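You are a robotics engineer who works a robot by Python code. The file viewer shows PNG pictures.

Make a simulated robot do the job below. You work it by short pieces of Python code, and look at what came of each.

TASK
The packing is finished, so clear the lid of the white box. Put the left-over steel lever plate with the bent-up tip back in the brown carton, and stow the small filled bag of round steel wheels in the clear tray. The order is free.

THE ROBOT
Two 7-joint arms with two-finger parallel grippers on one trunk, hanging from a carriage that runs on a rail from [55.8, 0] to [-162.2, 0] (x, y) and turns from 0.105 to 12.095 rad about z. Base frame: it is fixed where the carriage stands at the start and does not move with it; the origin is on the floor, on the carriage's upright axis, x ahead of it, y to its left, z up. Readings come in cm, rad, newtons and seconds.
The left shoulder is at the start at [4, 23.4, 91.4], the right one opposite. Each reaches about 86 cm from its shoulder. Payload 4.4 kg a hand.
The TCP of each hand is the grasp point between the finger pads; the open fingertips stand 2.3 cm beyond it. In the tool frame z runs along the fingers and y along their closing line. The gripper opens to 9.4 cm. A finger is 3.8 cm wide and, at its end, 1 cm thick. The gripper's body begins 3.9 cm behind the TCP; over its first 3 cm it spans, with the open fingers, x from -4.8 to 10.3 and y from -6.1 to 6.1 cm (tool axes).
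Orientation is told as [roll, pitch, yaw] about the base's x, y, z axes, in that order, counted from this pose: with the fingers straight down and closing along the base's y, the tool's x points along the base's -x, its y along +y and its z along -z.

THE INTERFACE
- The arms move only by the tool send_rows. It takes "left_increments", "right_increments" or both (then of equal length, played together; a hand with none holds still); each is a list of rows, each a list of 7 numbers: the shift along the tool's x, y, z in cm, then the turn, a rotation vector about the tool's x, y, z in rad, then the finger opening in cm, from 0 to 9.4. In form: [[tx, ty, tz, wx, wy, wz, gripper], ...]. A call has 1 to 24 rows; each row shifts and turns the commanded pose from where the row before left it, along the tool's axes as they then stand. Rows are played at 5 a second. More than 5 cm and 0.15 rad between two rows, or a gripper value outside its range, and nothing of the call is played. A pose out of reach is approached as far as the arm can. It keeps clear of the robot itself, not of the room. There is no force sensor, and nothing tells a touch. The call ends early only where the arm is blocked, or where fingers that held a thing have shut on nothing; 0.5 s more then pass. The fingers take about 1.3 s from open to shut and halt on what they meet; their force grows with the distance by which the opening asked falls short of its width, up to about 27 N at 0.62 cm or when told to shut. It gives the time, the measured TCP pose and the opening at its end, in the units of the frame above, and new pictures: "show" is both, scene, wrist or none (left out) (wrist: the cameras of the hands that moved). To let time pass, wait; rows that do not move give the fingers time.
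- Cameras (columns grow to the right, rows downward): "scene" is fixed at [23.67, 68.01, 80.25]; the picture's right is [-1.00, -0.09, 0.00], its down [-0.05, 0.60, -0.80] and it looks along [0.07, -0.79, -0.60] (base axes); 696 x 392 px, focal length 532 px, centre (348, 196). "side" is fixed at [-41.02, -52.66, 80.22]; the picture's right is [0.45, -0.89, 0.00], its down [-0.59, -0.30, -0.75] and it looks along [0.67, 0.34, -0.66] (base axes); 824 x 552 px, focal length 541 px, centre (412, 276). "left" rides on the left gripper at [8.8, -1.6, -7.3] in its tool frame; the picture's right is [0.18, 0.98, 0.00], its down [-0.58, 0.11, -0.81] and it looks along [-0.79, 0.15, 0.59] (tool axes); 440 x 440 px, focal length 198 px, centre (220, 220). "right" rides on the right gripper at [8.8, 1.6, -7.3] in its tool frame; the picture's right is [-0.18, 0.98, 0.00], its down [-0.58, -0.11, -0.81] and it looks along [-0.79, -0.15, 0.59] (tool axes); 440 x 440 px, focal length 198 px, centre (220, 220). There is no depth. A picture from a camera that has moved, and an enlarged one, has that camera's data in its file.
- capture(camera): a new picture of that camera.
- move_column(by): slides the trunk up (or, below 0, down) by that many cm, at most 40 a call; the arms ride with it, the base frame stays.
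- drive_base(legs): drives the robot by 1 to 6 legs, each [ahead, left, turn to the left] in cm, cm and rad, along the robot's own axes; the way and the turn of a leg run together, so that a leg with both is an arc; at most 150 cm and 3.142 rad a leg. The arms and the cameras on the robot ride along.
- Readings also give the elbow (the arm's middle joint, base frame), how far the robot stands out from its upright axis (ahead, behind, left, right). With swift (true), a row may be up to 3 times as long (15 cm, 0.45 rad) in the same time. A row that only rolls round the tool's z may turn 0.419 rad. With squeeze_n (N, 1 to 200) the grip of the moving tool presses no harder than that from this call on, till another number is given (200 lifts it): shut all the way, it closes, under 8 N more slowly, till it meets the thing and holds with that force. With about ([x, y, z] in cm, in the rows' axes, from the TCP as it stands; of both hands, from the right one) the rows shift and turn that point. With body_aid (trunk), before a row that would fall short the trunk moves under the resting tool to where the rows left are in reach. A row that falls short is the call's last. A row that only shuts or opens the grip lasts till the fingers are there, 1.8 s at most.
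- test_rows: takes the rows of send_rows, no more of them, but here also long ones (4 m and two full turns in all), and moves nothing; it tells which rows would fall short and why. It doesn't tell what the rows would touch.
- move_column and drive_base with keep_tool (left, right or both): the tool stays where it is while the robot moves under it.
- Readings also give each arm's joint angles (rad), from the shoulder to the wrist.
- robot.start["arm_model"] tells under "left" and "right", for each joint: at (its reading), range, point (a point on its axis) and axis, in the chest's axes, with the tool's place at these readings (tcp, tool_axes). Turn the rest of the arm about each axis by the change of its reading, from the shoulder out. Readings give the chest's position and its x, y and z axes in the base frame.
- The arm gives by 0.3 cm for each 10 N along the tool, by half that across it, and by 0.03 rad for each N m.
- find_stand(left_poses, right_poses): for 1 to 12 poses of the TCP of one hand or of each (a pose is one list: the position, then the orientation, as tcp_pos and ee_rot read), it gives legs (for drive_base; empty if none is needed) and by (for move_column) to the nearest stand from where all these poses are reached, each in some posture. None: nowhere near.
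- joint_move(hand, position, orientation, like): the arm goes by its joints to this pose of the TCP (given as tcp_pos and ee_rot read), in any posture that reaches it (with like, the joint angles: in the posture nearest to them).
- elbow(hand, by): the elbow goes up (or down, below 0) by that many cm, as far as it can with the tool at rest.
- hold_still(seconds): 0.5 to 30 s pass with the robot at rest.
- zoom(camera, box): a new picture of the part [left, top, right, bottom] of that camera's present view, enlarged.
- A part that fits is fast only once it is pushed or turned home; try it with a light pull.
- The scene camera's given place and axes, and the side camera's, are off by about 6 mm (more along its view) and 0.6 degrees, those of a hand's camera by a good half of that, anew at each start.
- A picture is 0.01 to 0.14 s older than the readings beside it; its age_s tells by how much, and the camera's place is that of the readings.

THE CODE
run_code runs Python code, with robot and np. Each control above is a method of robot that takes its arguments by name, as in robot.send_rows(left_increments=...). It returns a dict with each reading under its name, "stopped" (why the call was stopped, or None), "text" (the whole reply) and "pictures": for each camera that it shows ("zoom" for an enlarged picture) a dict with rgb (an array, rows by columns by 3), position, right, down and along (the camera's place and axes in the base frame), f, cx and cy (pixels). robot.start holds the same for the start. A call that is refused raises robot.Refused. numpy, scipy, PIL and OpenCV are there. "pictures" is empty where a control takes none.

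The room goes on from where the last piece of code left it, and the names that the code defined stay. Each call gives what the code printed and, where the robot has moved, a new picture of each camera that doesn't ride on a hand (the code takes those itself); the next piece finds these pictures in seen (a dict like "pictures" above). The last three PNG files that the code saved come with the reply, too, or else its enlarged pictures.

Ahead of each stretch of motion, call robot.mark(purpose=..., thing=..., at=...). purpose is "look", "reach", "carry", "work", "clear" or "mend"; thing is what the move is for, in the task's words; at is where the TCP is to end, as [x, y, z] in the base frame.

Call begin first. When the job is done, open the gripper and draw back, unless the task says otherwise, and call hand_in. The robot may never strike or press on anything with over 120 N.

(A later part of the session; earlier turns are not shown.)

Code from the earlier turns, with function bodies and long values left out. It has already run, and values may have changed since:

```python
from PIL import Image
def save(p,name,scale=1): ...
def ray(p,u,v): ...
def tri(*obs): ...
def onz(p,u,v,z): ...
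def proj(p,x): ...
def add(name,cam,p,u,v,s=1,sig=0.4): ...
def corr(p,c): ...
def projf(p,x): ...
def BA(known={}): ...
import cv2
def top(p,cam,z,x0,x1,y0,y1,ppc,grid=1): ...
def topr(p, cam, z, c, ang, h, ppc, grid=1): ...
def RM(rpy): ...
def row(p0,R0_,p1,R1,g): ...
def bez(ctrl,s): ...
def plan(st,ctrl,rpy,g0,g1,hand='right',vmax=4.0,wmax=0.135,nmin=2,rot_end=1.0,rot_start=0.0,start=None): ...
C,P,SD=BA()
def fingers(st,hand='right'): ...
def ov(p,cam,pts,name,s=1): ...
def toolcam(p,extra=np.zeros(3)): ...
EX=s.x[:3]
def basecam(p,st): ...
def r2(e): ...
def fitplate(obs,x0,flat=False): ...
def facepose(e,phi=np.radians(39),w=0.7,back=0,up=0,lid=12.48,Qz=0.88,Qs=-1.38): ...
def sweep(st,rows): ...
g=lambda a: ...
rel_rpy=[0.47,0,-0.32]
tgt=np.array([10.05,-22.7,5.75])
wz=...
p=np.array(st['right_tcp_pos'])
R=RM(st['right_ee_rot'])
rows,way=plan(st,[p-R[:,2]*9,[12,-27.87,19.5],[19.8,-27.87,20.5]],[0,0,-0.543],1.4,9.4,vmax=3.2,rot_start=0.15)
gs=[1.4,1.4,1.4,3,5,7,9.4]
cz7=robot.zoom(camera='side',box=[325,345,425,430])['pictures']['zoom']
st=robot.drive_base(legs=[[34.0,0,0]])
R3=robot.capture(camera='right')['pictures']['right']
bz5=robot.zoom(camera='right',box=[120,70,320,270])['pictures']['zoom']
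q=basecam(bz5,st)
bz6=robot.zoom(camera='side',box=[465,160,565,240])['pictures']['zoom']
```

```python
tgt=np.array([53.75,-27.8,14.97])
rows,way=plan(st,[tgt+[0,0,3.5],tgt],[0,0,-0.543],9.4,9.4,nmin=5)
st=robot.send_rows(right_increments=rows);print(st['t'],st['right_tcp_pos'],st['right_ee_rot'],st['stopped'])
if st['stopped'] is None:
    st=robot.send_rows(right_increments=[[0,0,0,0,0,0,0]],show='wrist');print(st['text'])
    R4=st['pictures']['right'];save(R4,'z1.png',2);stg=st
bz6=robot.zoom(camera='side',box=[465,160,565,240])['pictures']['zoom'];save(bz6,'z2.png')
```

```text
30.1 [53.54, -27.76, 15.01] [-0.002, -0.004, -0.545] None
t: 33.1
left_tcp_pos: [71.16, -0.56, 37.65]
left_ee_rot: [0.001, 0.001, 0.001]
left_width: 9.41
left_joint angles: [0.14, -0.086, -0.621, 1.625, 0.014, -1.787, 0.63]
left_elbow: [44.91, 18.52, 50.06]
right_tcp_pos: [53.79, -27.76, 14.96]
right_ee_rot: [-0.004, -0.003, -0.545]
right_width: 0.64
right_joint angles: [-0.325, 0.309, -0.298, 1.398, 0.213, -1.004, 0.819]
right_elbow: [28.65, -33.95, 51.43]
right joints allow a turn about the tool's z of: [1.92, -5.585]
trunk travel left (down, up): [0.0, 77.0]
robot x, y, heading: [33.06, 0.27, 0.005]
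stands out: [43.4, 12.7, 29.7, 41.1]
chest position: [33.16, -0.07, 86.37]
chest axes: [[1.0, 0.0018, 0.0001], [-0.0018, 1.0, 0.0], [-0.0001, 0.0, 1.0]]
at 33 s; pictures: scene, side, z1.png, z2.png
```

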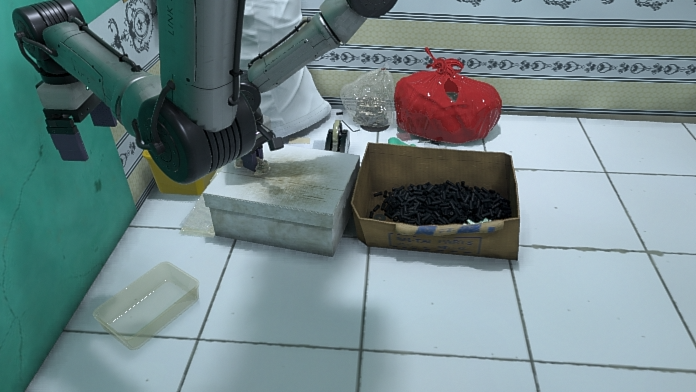

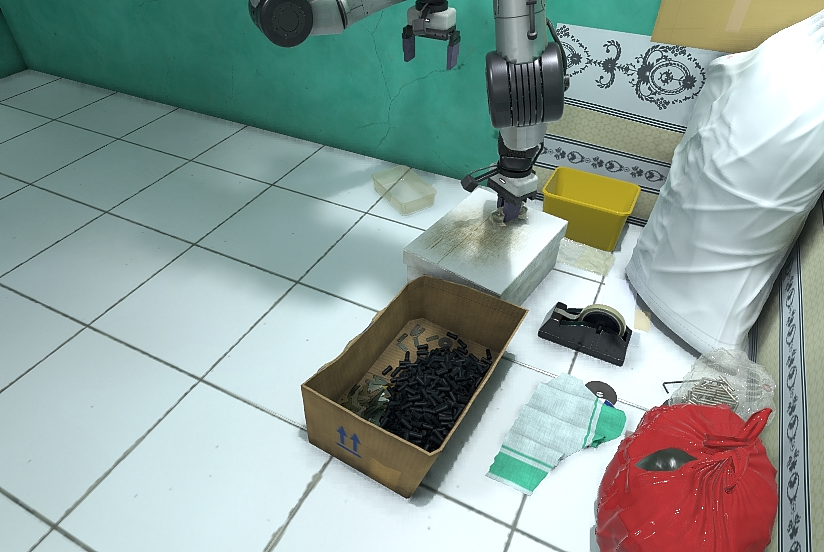

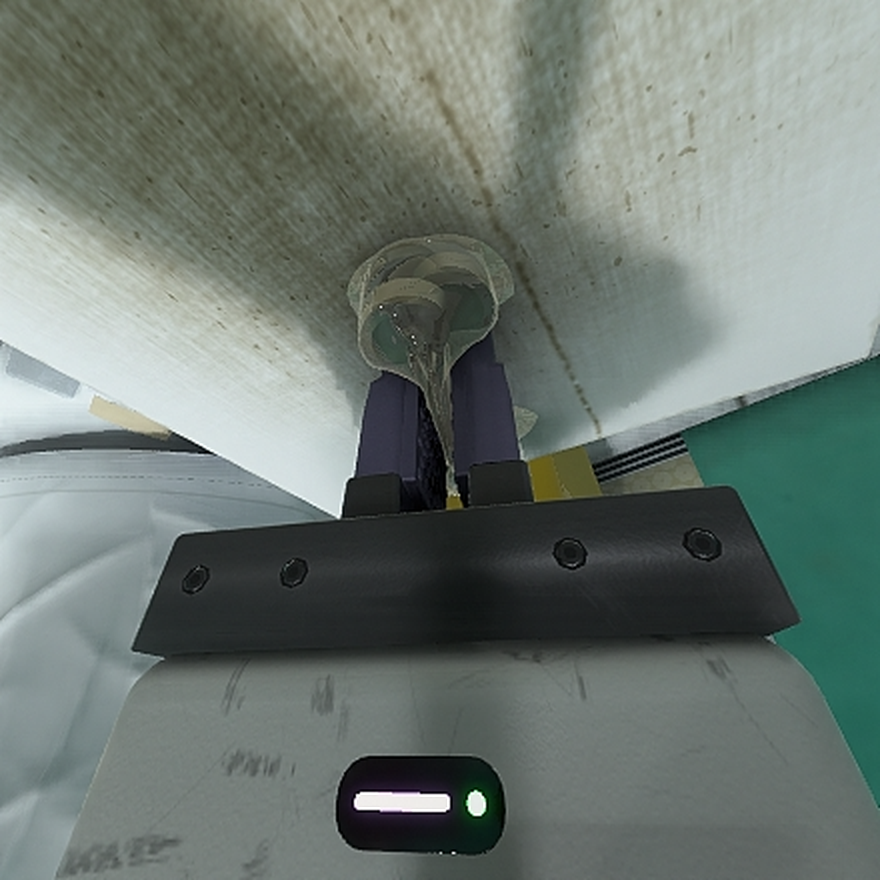

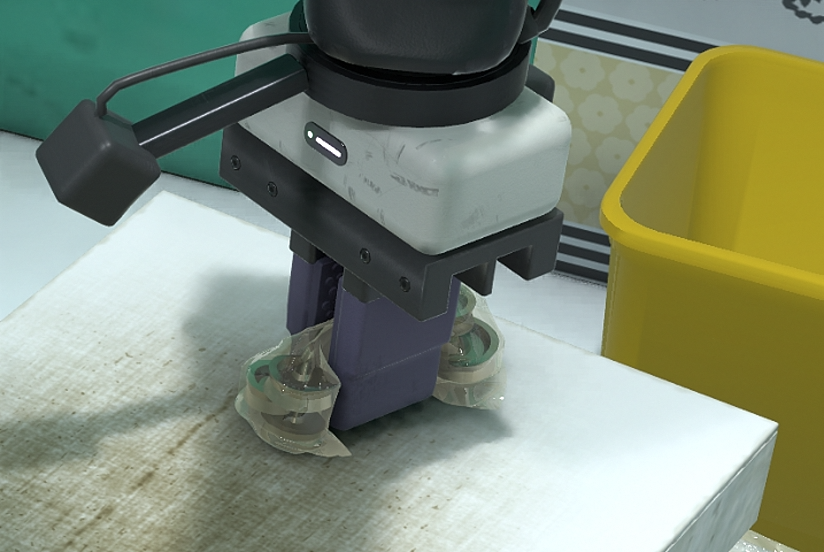

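```python
TC=np.array([67.25,4.66])
robot.mark(purpose='carry',thing='small filled bag of round steel wheels',at=[67.25,4.66,3.3])
p=np.array(st['right_tcp_pos'])
rows,way=plan(st,[p+[0,0,5.5]],[0,0,-0.545],0,0,nmin=6)
st=robot.send_rows(right_increments=rows,show='wrist');print(st['text'])
bz5=robot.zoom(camera='right',box=[130,80,310,260])['pictures']['zoom'];save(bz5,'z1.png',2)
bz6=robot.zoom(camera='side',box=[465,155,565,235])['pictures']['zoom'];save(bz6,'z2.png')
bz7=robot.zoom(camera='scene',box=[205,120,305,190])['pictures']['zoom'];save(bz7,'z3.png')
```

```text
t: 34.9
left_tcp_pos: [71.15, -0.54, 37.65]
left_ee_rot: [0.001, 0.001, 0.001]
left_width: 9.41
left_joint angles: [0.14, -0.086, -0.621, 1.625, 0.014, -1.787, 0.63]
left_elbow: [44.91, 18.52, 50.06]
right_tcp_pos: [53.6, -27.94, 20.44]
right_ee_rot: [0.004, 0.004, -0.546]
right_width: 0.62
right_joint angles: [-0.405, 0.356, -0.267, 1.641, 0.23, -1.154, 0.846]
right_elbow: [26.11, -36.05, 52.57]
right joints allow a turn about the tool's z of: [1.745, -5.585]
trunk travel left (down, up): [0.0, 77.0]
robot x, y, heading: [33.06, 0.27, 0.005]
stands out: [43.3, 14.9, 29.7, 42.9]
chest position: [33.15, -0.06, 86.37]
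chest axes: [[1.0, 0.0018, 0.0], [-0.0018, 1.0, 0.0001], [0.0, -0.0001, 1.0]]
at 35 s; pictures: scene, side, z1.png, z2.png, z3.png
```

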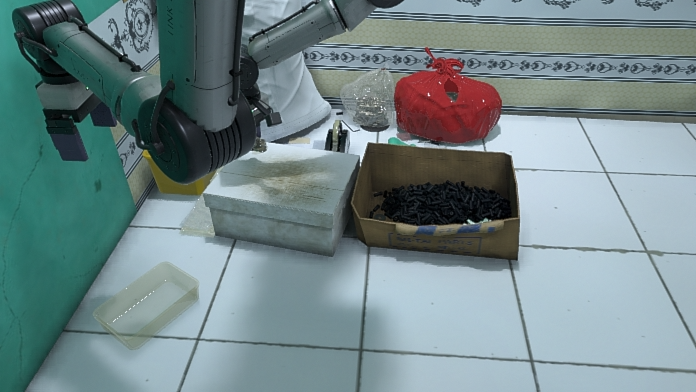

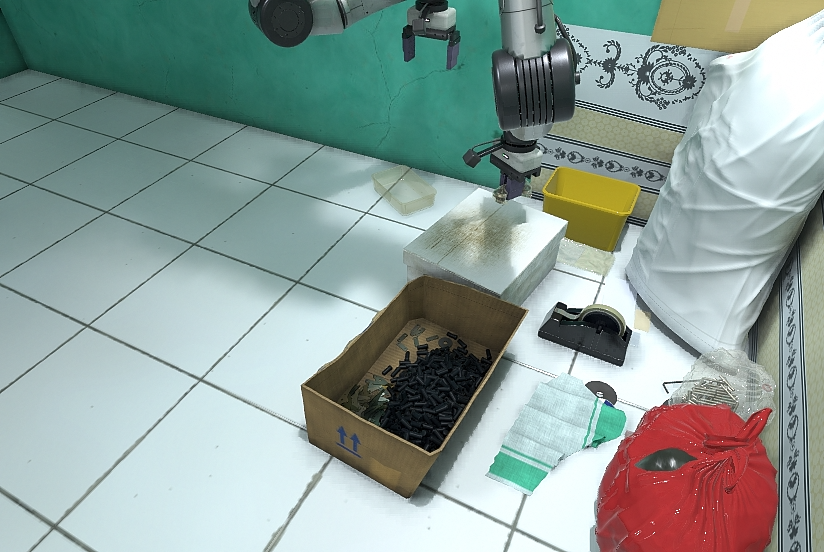

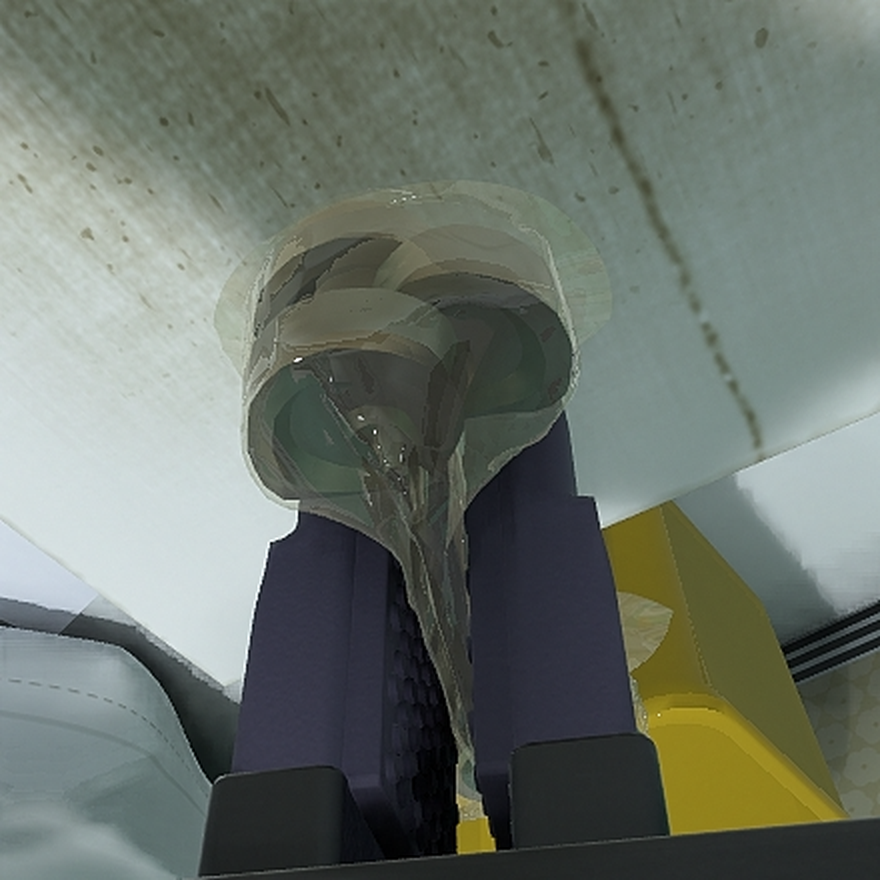

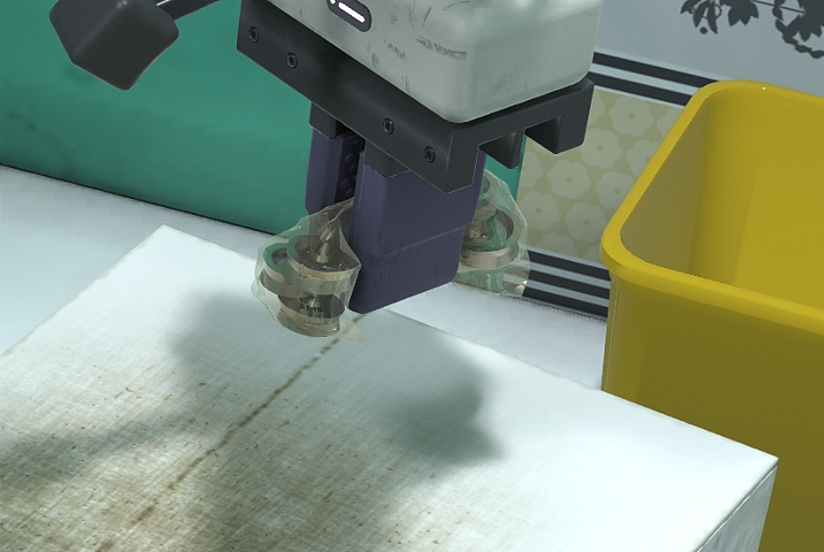

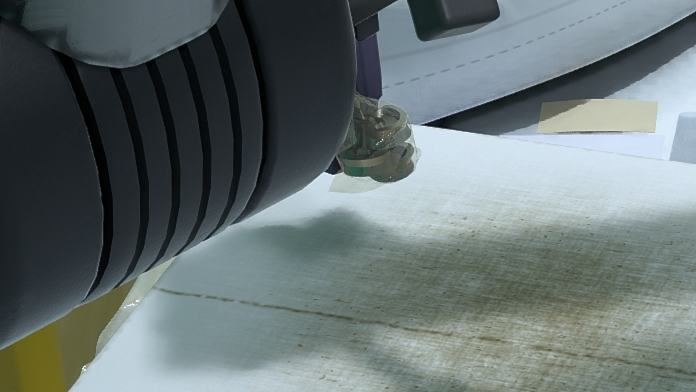

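```python
qt=toolcam(bz5,EX);print('near end',[onz(qt,450/2,181/2,z) for z in(1.9,2.1,2.4)])
q=corr(bz6,C['side']);p=np.array(st['right_tcp_pos']);R=RM(st['right_ee_rot'])
print('ends',[(R.T@(onz(q,*u,p[2]-2.1)-p)).round(2) for u in((368,342),(523,297),(252,285))])
st=robot.drive_base(legs=[[0,0,1.14]]);print(st['text'])
R5=robot.capture(camera='right')['pictures']['right'];save(R5,'z1.png',2)
q=basecam(R5,st)
Image.fromarray(np.hstack([topr(q,None,z,TC,np.radians(-31),(8,10.5),30) for z in (4.5,0.1)])).save('z2.png')
```

```text
near end [array([4.33, 0.67, 1.9 ]), array([4.23, 0.66, 2.1 ]), array([4.09, 0.63, 2.4 ])]
ends [array([ 2.75, -2.58,  2.1 ]), array([-2.74, -3.15,  2.08]), array([3.75, 1.63, 2.12])]
t: 38.1
left_tcp_pos: [48.92, 34.67, 37.64]
left_ee_rot: [0.001, 0.0, 1.162]
left_width: 9.41
left_joint angles: [0.14, -0.084, -0.621, 1.625, 0.014, -1.787, 0.63]
left_elbow: [20.75, 18.08, 50.0]
right_tcp_pos: [66.77, 7.65, 20.48]
right_ee_rot: [0.004, 0.005, 0.615]
right_width: 0.62
right_joint angles: [-0.405, 0.356, -0.269, 1.641, 0.23, -1.157, 0.846]
right_elbow: [62.97, -20.76, 52.77]
trunk travel left (down, up): [0.0, 77.0]
robot x, y, heading: [33.39, -0.13, 1.161]
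stands out: [43.4, 14.8, 29.7, 42.9]
chest position: [33.11, -0.05, 86.37]
chest axes: [[0.3971, 0.9178, 0.0001], [-0.9178, 0.3971, 0.0003], [0.0002, -0.0003, 1.0]]
at 38 s; pictures: scene, side, z1.png, z2.png
```

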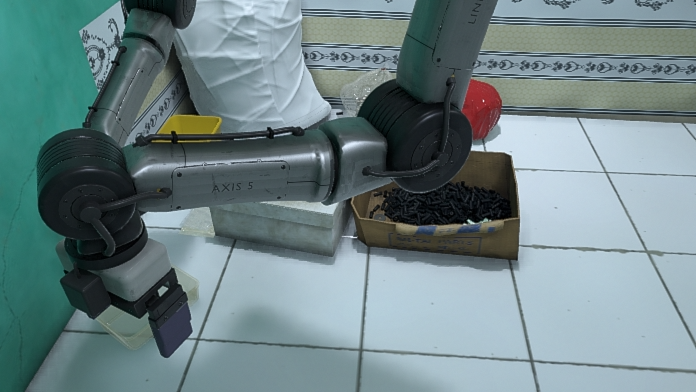

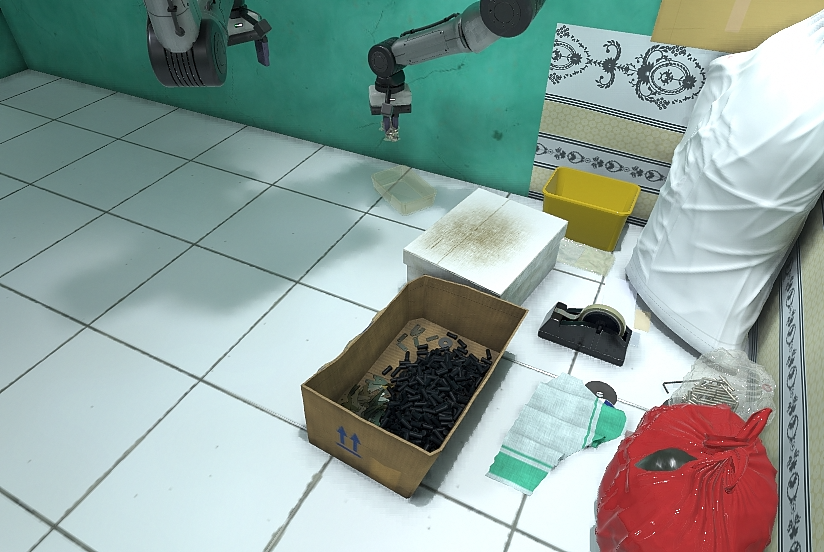

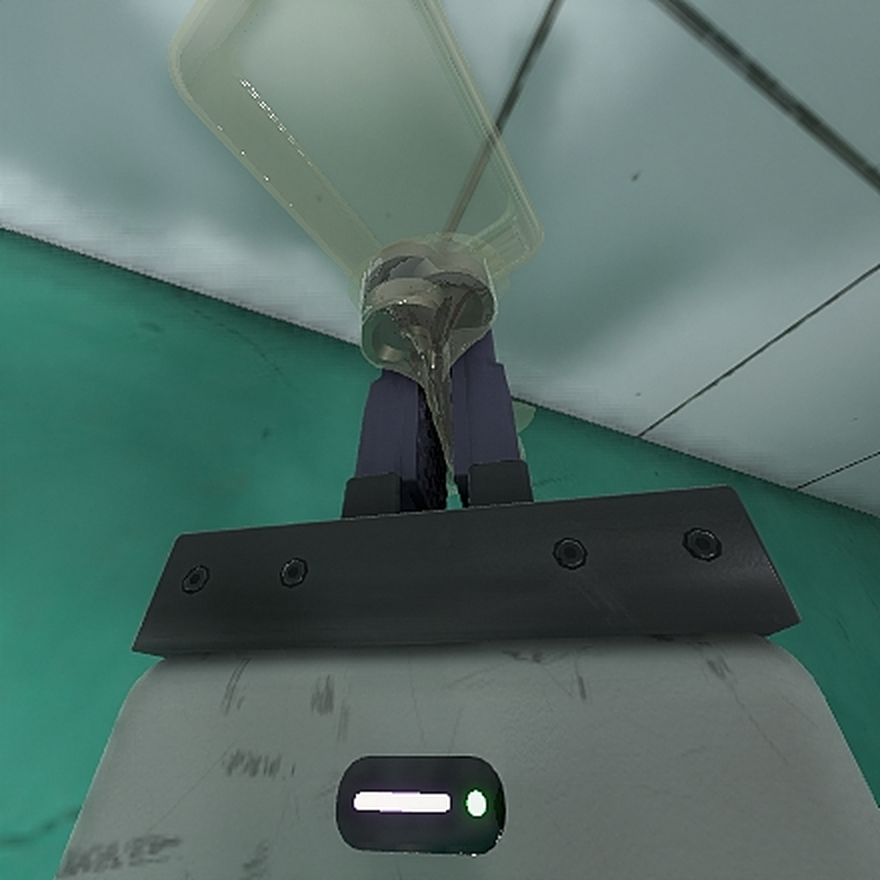

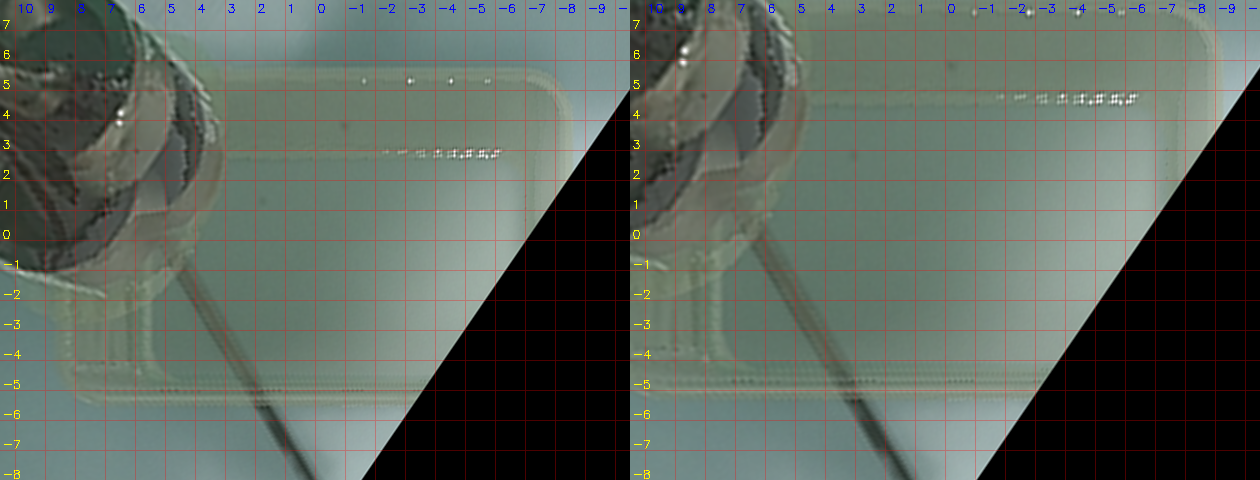

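```python
tgt=np.array([67.22,4.68,8.0])
rows,way=plan(st,[tgt+[0,0,5],tgt],[0,0,-0.541],0,0,wmax=0.148)
print(len(rows),robot.test_rows(right_increments=rows+[[0,0,5.4,0,0,0,0]])['text'])
st=robot.send_rows(right_increments=rows,show='wrist');print(st['text'])
R6=st['pictures']['right'];save(R6,'z1.png',2)
q=basecam(R6,st)
Image.fromarray(np.hstack([g(topr(q,None,z,st['right_tcp_pos'],st['right_ee_rot'][2],(8,10.5),30)) for z in (4.5,0.1)])).save('z2.png')
tz=robot.zoom(camera='side',box=[355,135,465,220])['pictures']['zoom'];save(tz,'z3.png')
```

```text
11 every row is in reach
t: 42.1
left_tcp_pos: [48.91, 34.54, 37.58]
left_ee_rot: [0.001, 0.0, 1.161]
left_width: 9.41
left_joint angles: [0.14, -0.084, -0.623, 1.625, 0.014, -1.787, 0.63]
left_elbow: [20.98, 18.19, 50.05]
right_tcp_pos: [67.32, 4.65, 8.01]
right_ee_rot: [-0.003, -0.003, -0.543]
right_width: 0.62
right_joint angles: [-0.257, 0.021, 0.159, 1.035, 0.084, -0.789, 1.496]
right_elbow: [55.05, -12.04, 49.17]
right joints allow a turn about the tool's z of: [1.396, -6.283]
trunk travel left (down, up): [0.0, 77.0]
robot x, y, heading: [33.39, -0.13, 1.159]
stands out: [43.3, 10.2, 29.7, 34.3]
chest position: [33.13, -0.1, 86.37]
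chest axes: [[0.398, 0.9174, -0.0002], [-0.9174, 0.398, 0.0001], [0.0001, 0.0001, 1.0]]
at 42 s; pictures: scene, side, z1.png, z2.png, z3.png
```

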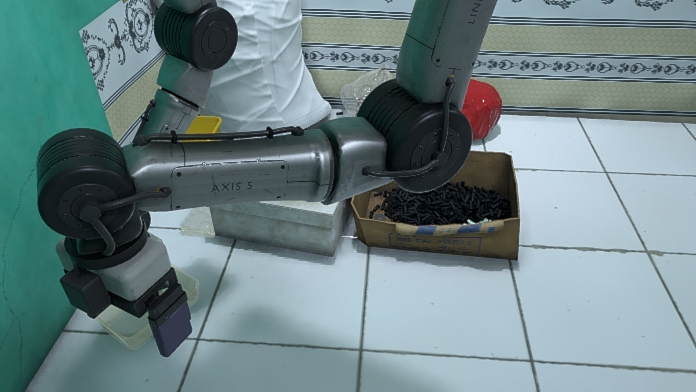

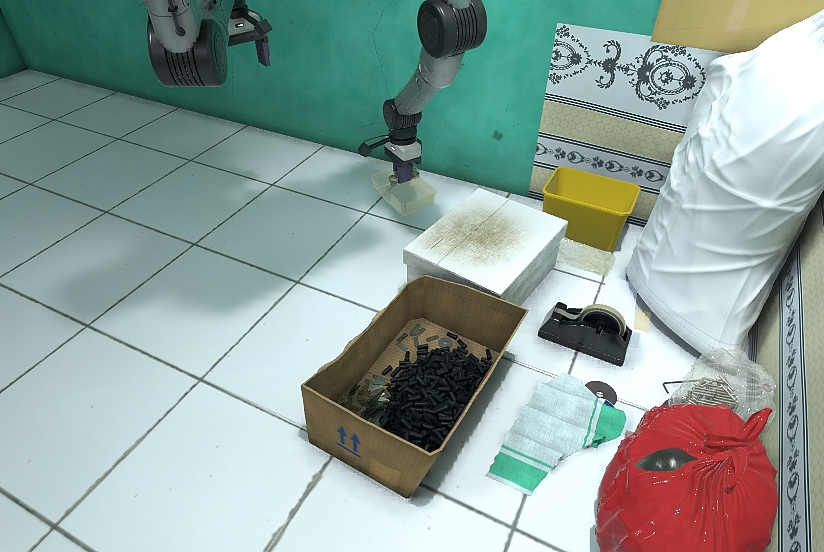

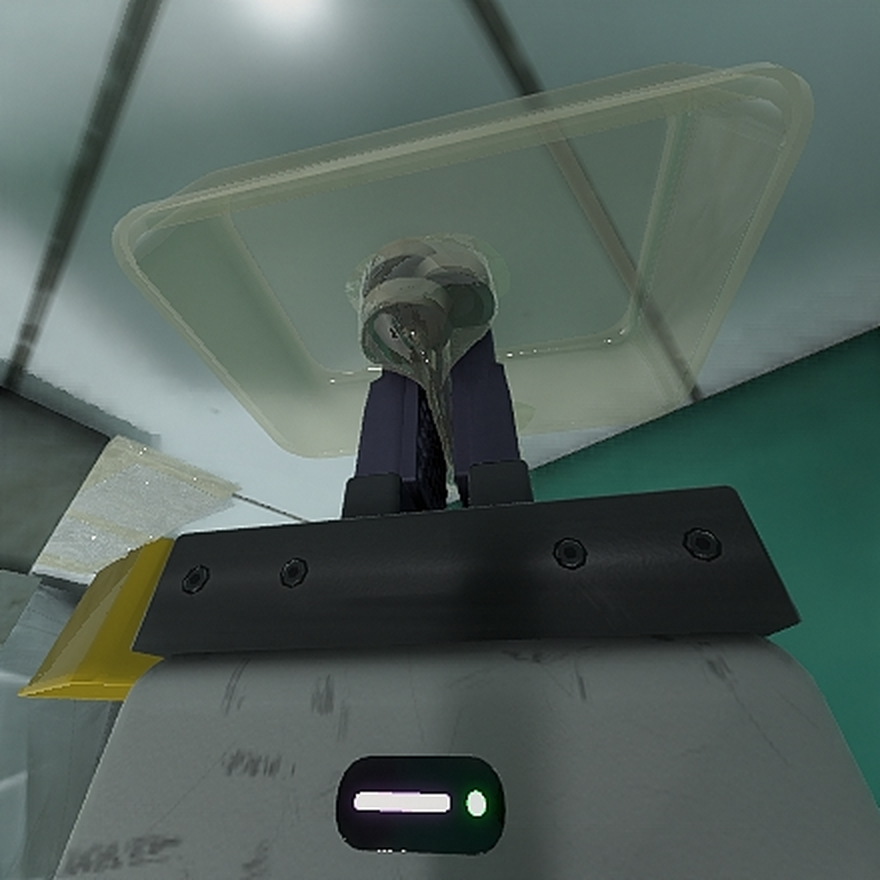

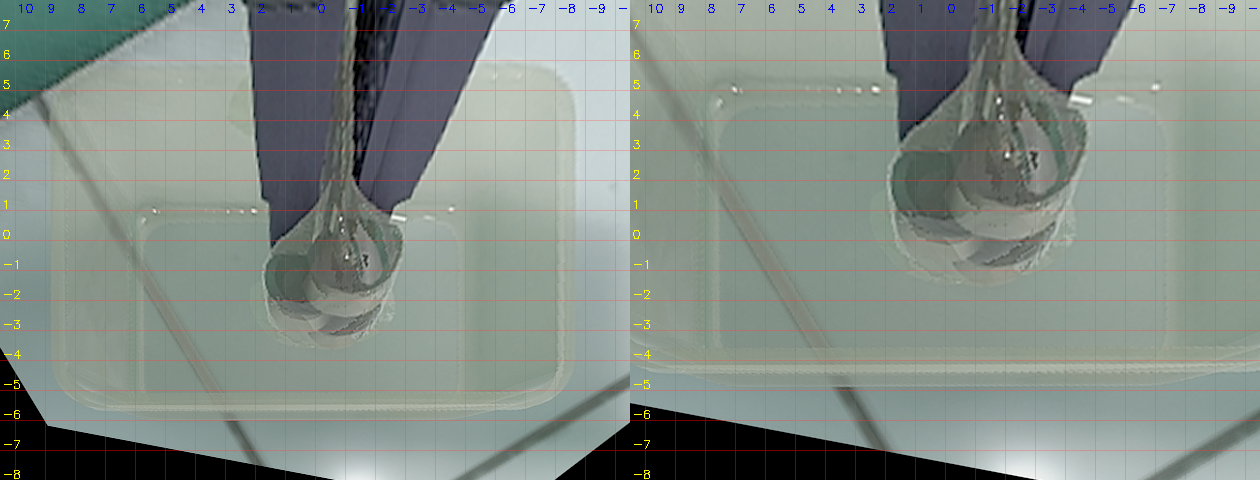

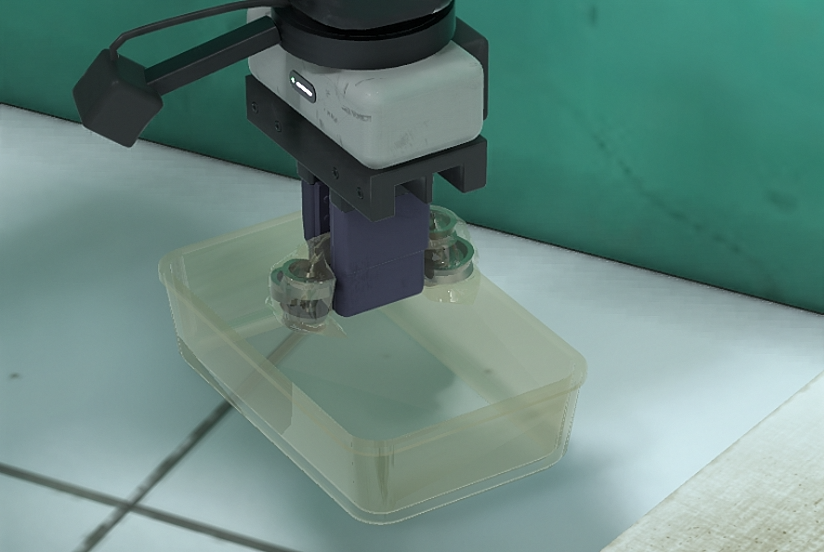

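```python
tgt=np.array([67.32,4.68,2.8])
robot.mark(purpose='carry',thing='small filled bag of round steel wheels',at=[float(x) for x in tgt])
rows,way=plan(st,[tgt],[0,0,-0.541],0,0,nmin=6)
st=robot.send_rows(right_increments=rows,show='wrist');print(st['t'],st['right_tcp_pos'],st['right_ee_rot'],st['stopped'])
save(st['pictures']['right'],'z1.png',2)
if st['stopped'] is None and st['right_tcp_pos'][2]<3.3:
    robot.mark(purpose='clear',thing='small filled bag of round steel wheels',at=[66,4.7,20])
    st=robot.send_rows(right_increments=[[0,0,0,0,0,0,w] for w in (1.8,3.0,4.2,5.4,6.6,8.0,9.4)],show='wrist');print(st['text'])
    save(st['pictures']['right'],'z2.png',2)
tz=robot.zoom(camera='side',box=[355,135,465,220])['pictures']['zoom'];save(tz,'z3.png')
```

```text
43.8 [67.33, 4.7, 2.85] [0.007, 0.003, -0.54] None
t: 46.7
left_tcp_pos: [48.93, 34.56, 37.59]
left_ee_rot: [0.001, 0.0, 1.161]
left_width: 9.41
left_joint angles: [0.14, -0.086, -0.621, 1.625, 0.014, -1.787, 0.63]
left_elbow: [20.98, 18.19, 50.05]
right_tcp_pos: [67.23, 4.75, 2.87]
right_ee_rot: [0.007, -0.002, -0.542]
right_width: 9.41
right_joint angles: [-0.059, 0.045, 0.159, 0.567, 0.11, -0.511, 1.454]
right_elbow: [58.92, -5.67, 48.8]
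right joints allow a turn about the tool's z of: [3.142, -6.283]
trunk travel left (down, up): [0.0, 77.0]
robot x, y, heading: [33.39, -0.13, 1.159]
stands out: [43.3, 9.4, 29.7, 34.3]
chest position: [33.15, -0.08, 86.37]
chest axes: [[0.398, 0.9174, 0.0], [-0.9174, 0.398, 0.0], [0.0, 0.0, 1.0]]
at 47 s; pictures: scene, side, z1.png, z2.png, z3.png
```

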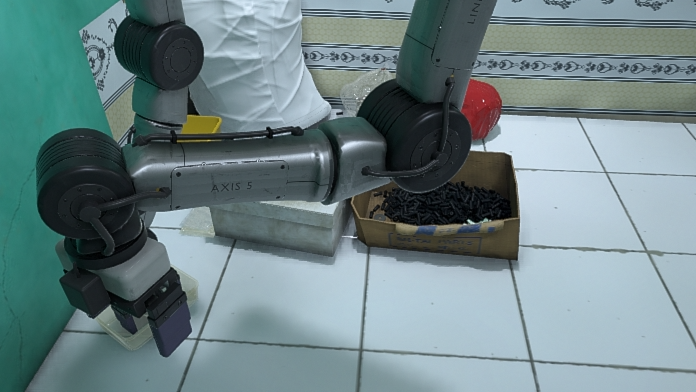

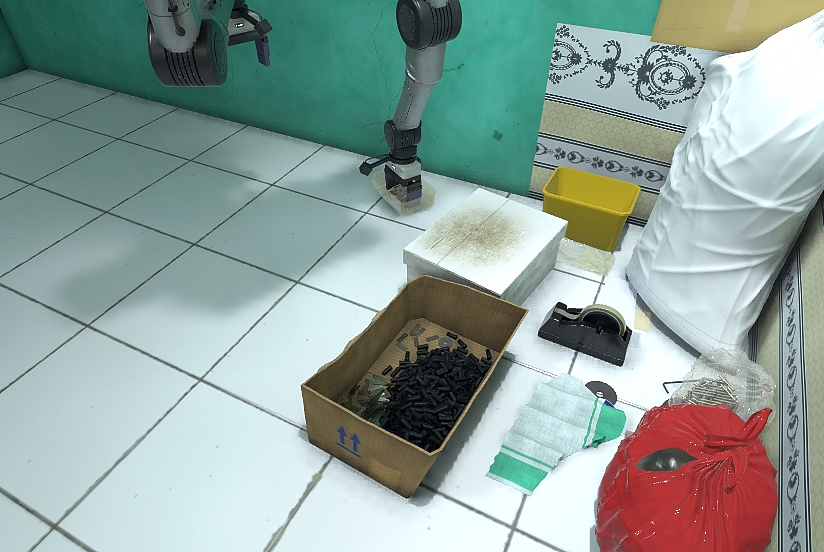

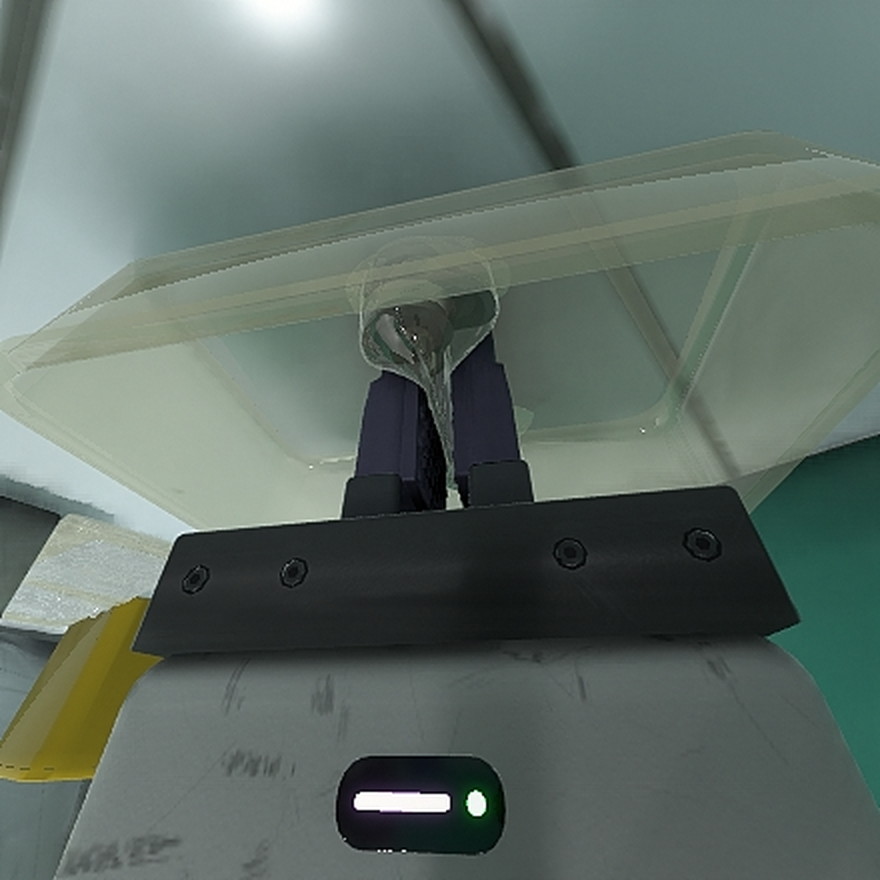

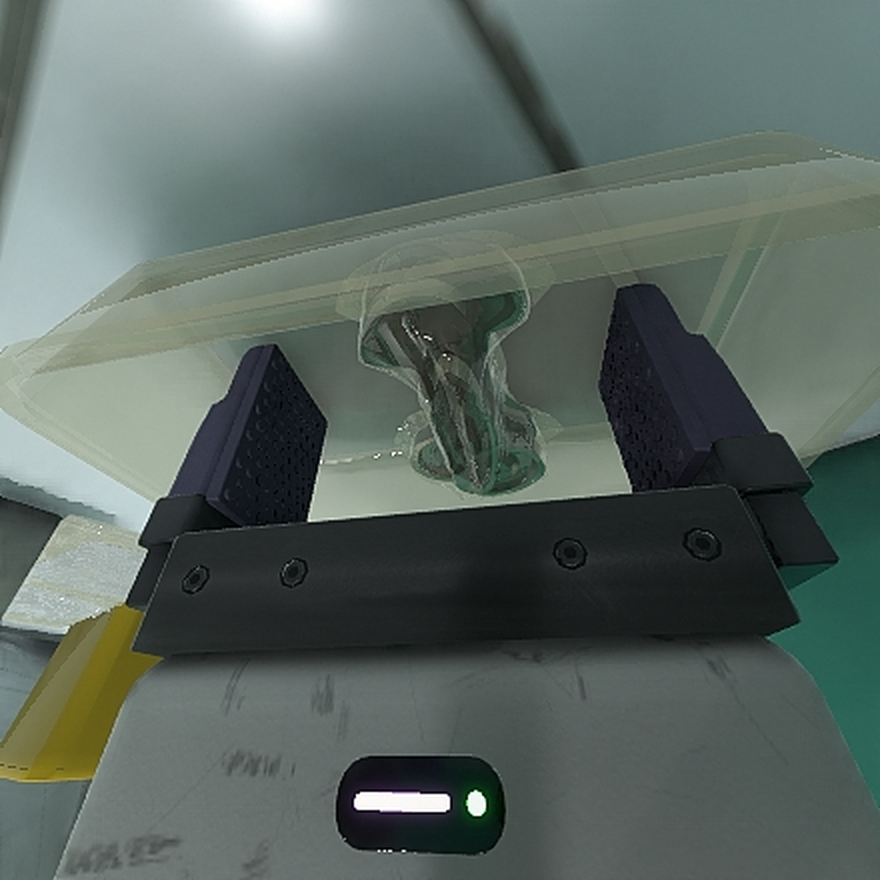

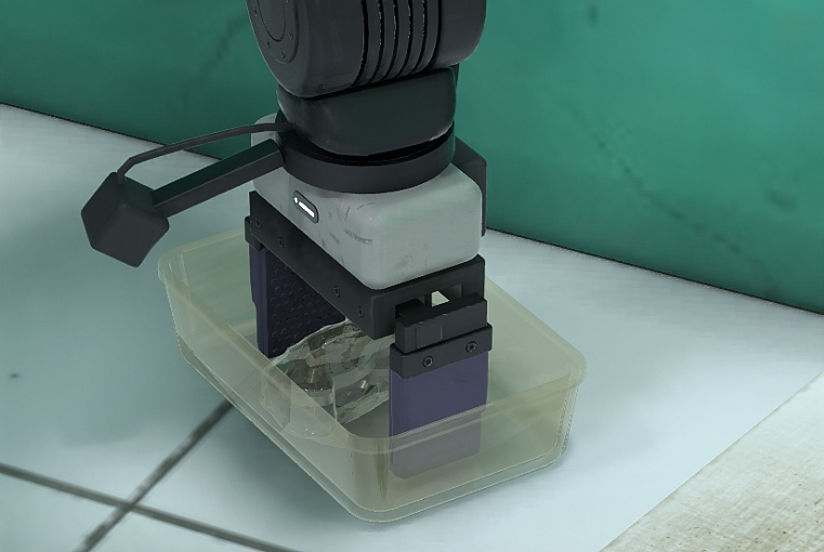

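```python
p=np.array(st['right_tcp_pos'])
robot.mark(purpose='clear',thing='small filled bag of round steel wheels',at=[float(x) for x in p+[0,0,17]])
rows,way=plan(st,[p+[0,0,17]],[0,0,-0.541],9.4,9.4,vmax=3.2)
st=robot.send_rows(right_increments=rows,show='wrist');print(st['text'])
save(robot.zoom(camera='right',box=[100,0,340,240])['pictures']['zoom'],'z1.png',2)
save(robot.zoom(camera='side',box=[360,155,455,220])['pictures']['zoom'],'z2.png')
Image.fromarray(g(robot.zoom(camera='side',box=[325,345,425,430])['pictures']['zoom']['rgb'])).save('z3.png')
```

```text
t: 49.2
left_tcp_pos: [48.93, 34.56, 37.59]
left_ee_rot: [0.001, 0.0, 1.161]
left_width: 9.41
left_joint angles: [0.14, -0.084, -0.621, 1.625, 0.014, -1.787, 0.63]
left_elbow: [20.98, 18.19, 50.05]
right_tcp_pos: [67.28, 4.67, 19.77]
right_ee_rot: [0.003, 0.005, -0.54]
right_width: 9.41
right_joint angles: [-0.476, 0.019, 0.15, 1.634, 0.098, -1.166, 1.539]
right_elbow: [51.8, -19.26, 51.68]
right joints allow a turn about the tool's z of: [0.698, -6.283]
trunk travel left (down, up): [0.0, 77.0]
robot x, y, heading: [33.39, -0.13, 1.159]
stands out: [43.3, 17.5, 29.7, 34.4]
chest position: [33.15, -0.08, 86.37]
chest axes: [[0.398, 0.9174, 0.0], [-0.9174, 0.398, 0.0], [0.0, 0.0, 1.0]]
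at 49 s; pictures: scene, side, z1.png, z2.png, z3.png
```

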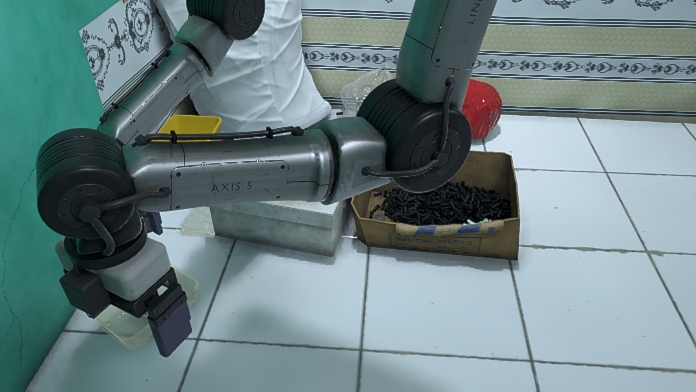

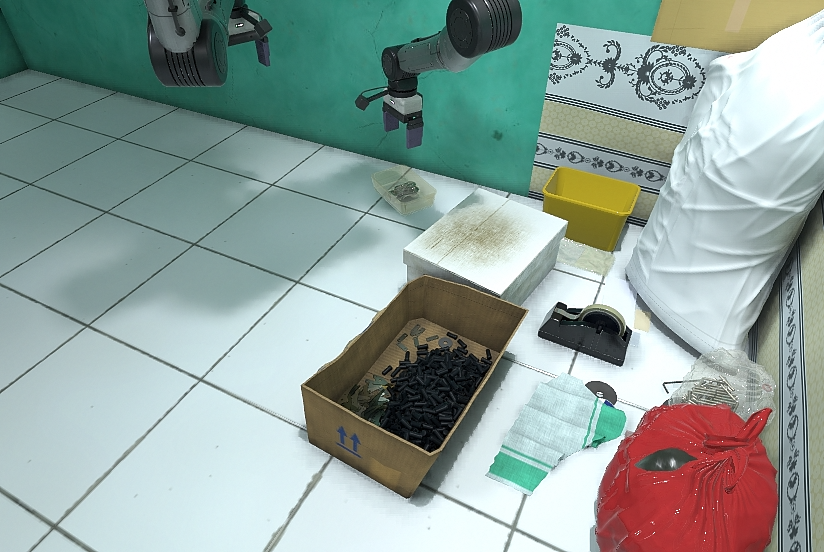

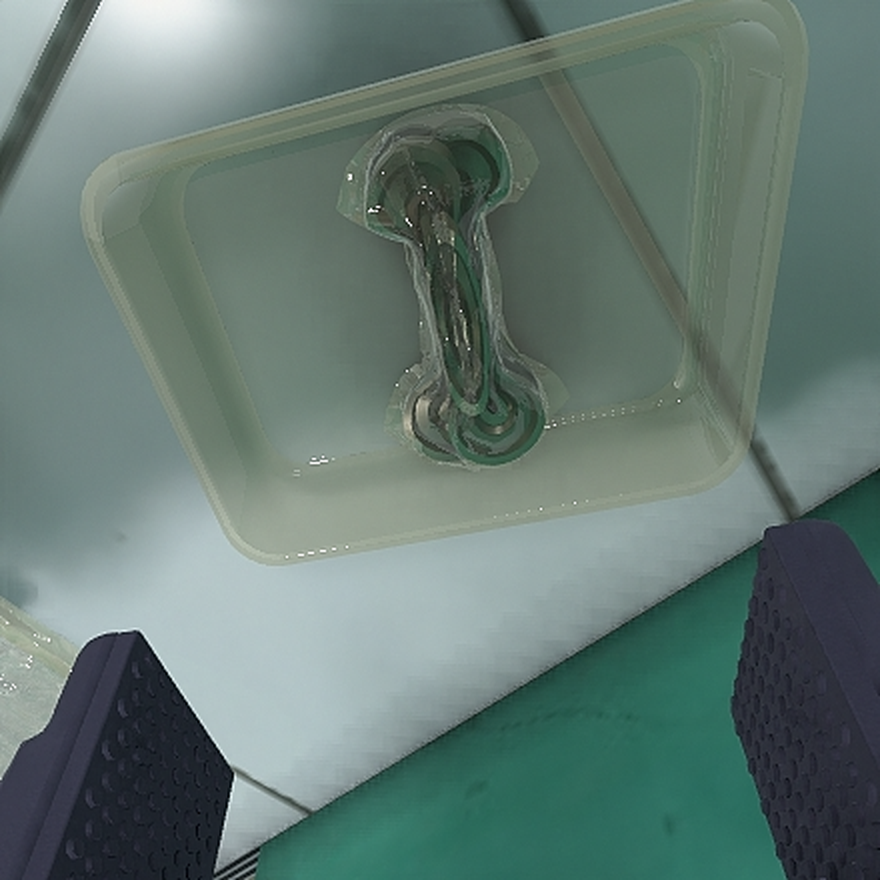

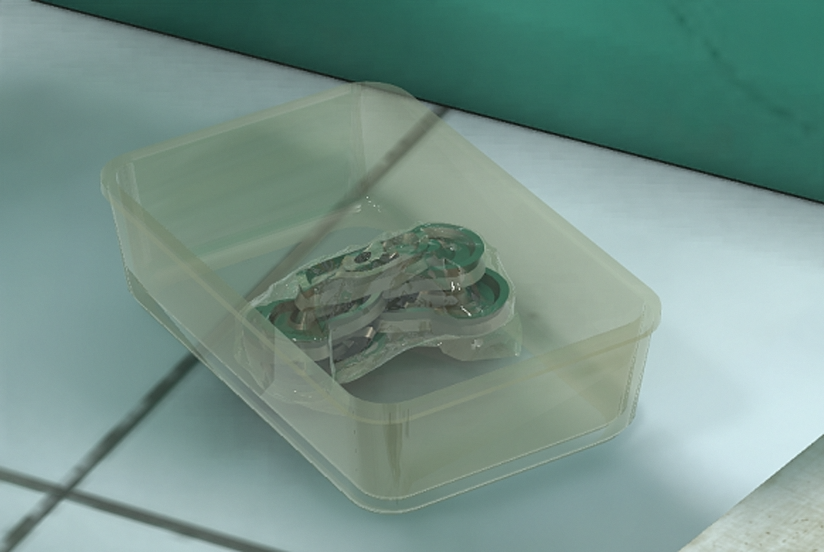

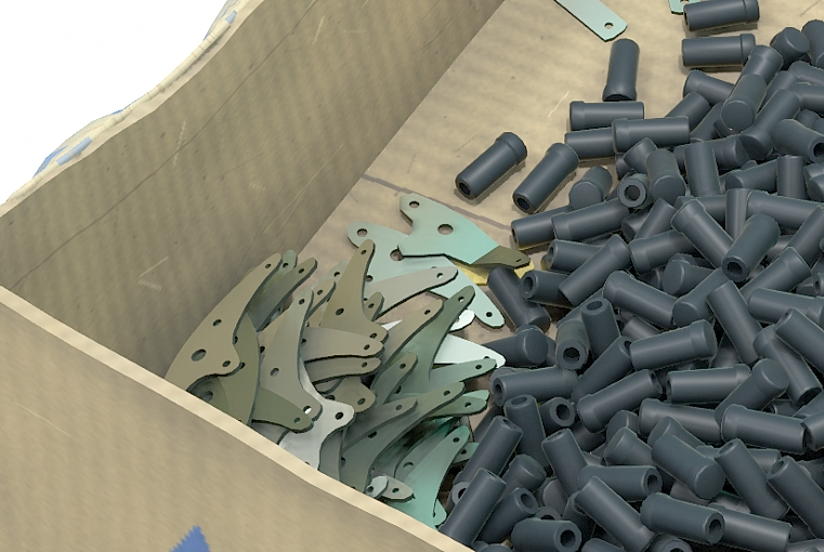

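Request:
hand_in()

```text
Handed in.
```

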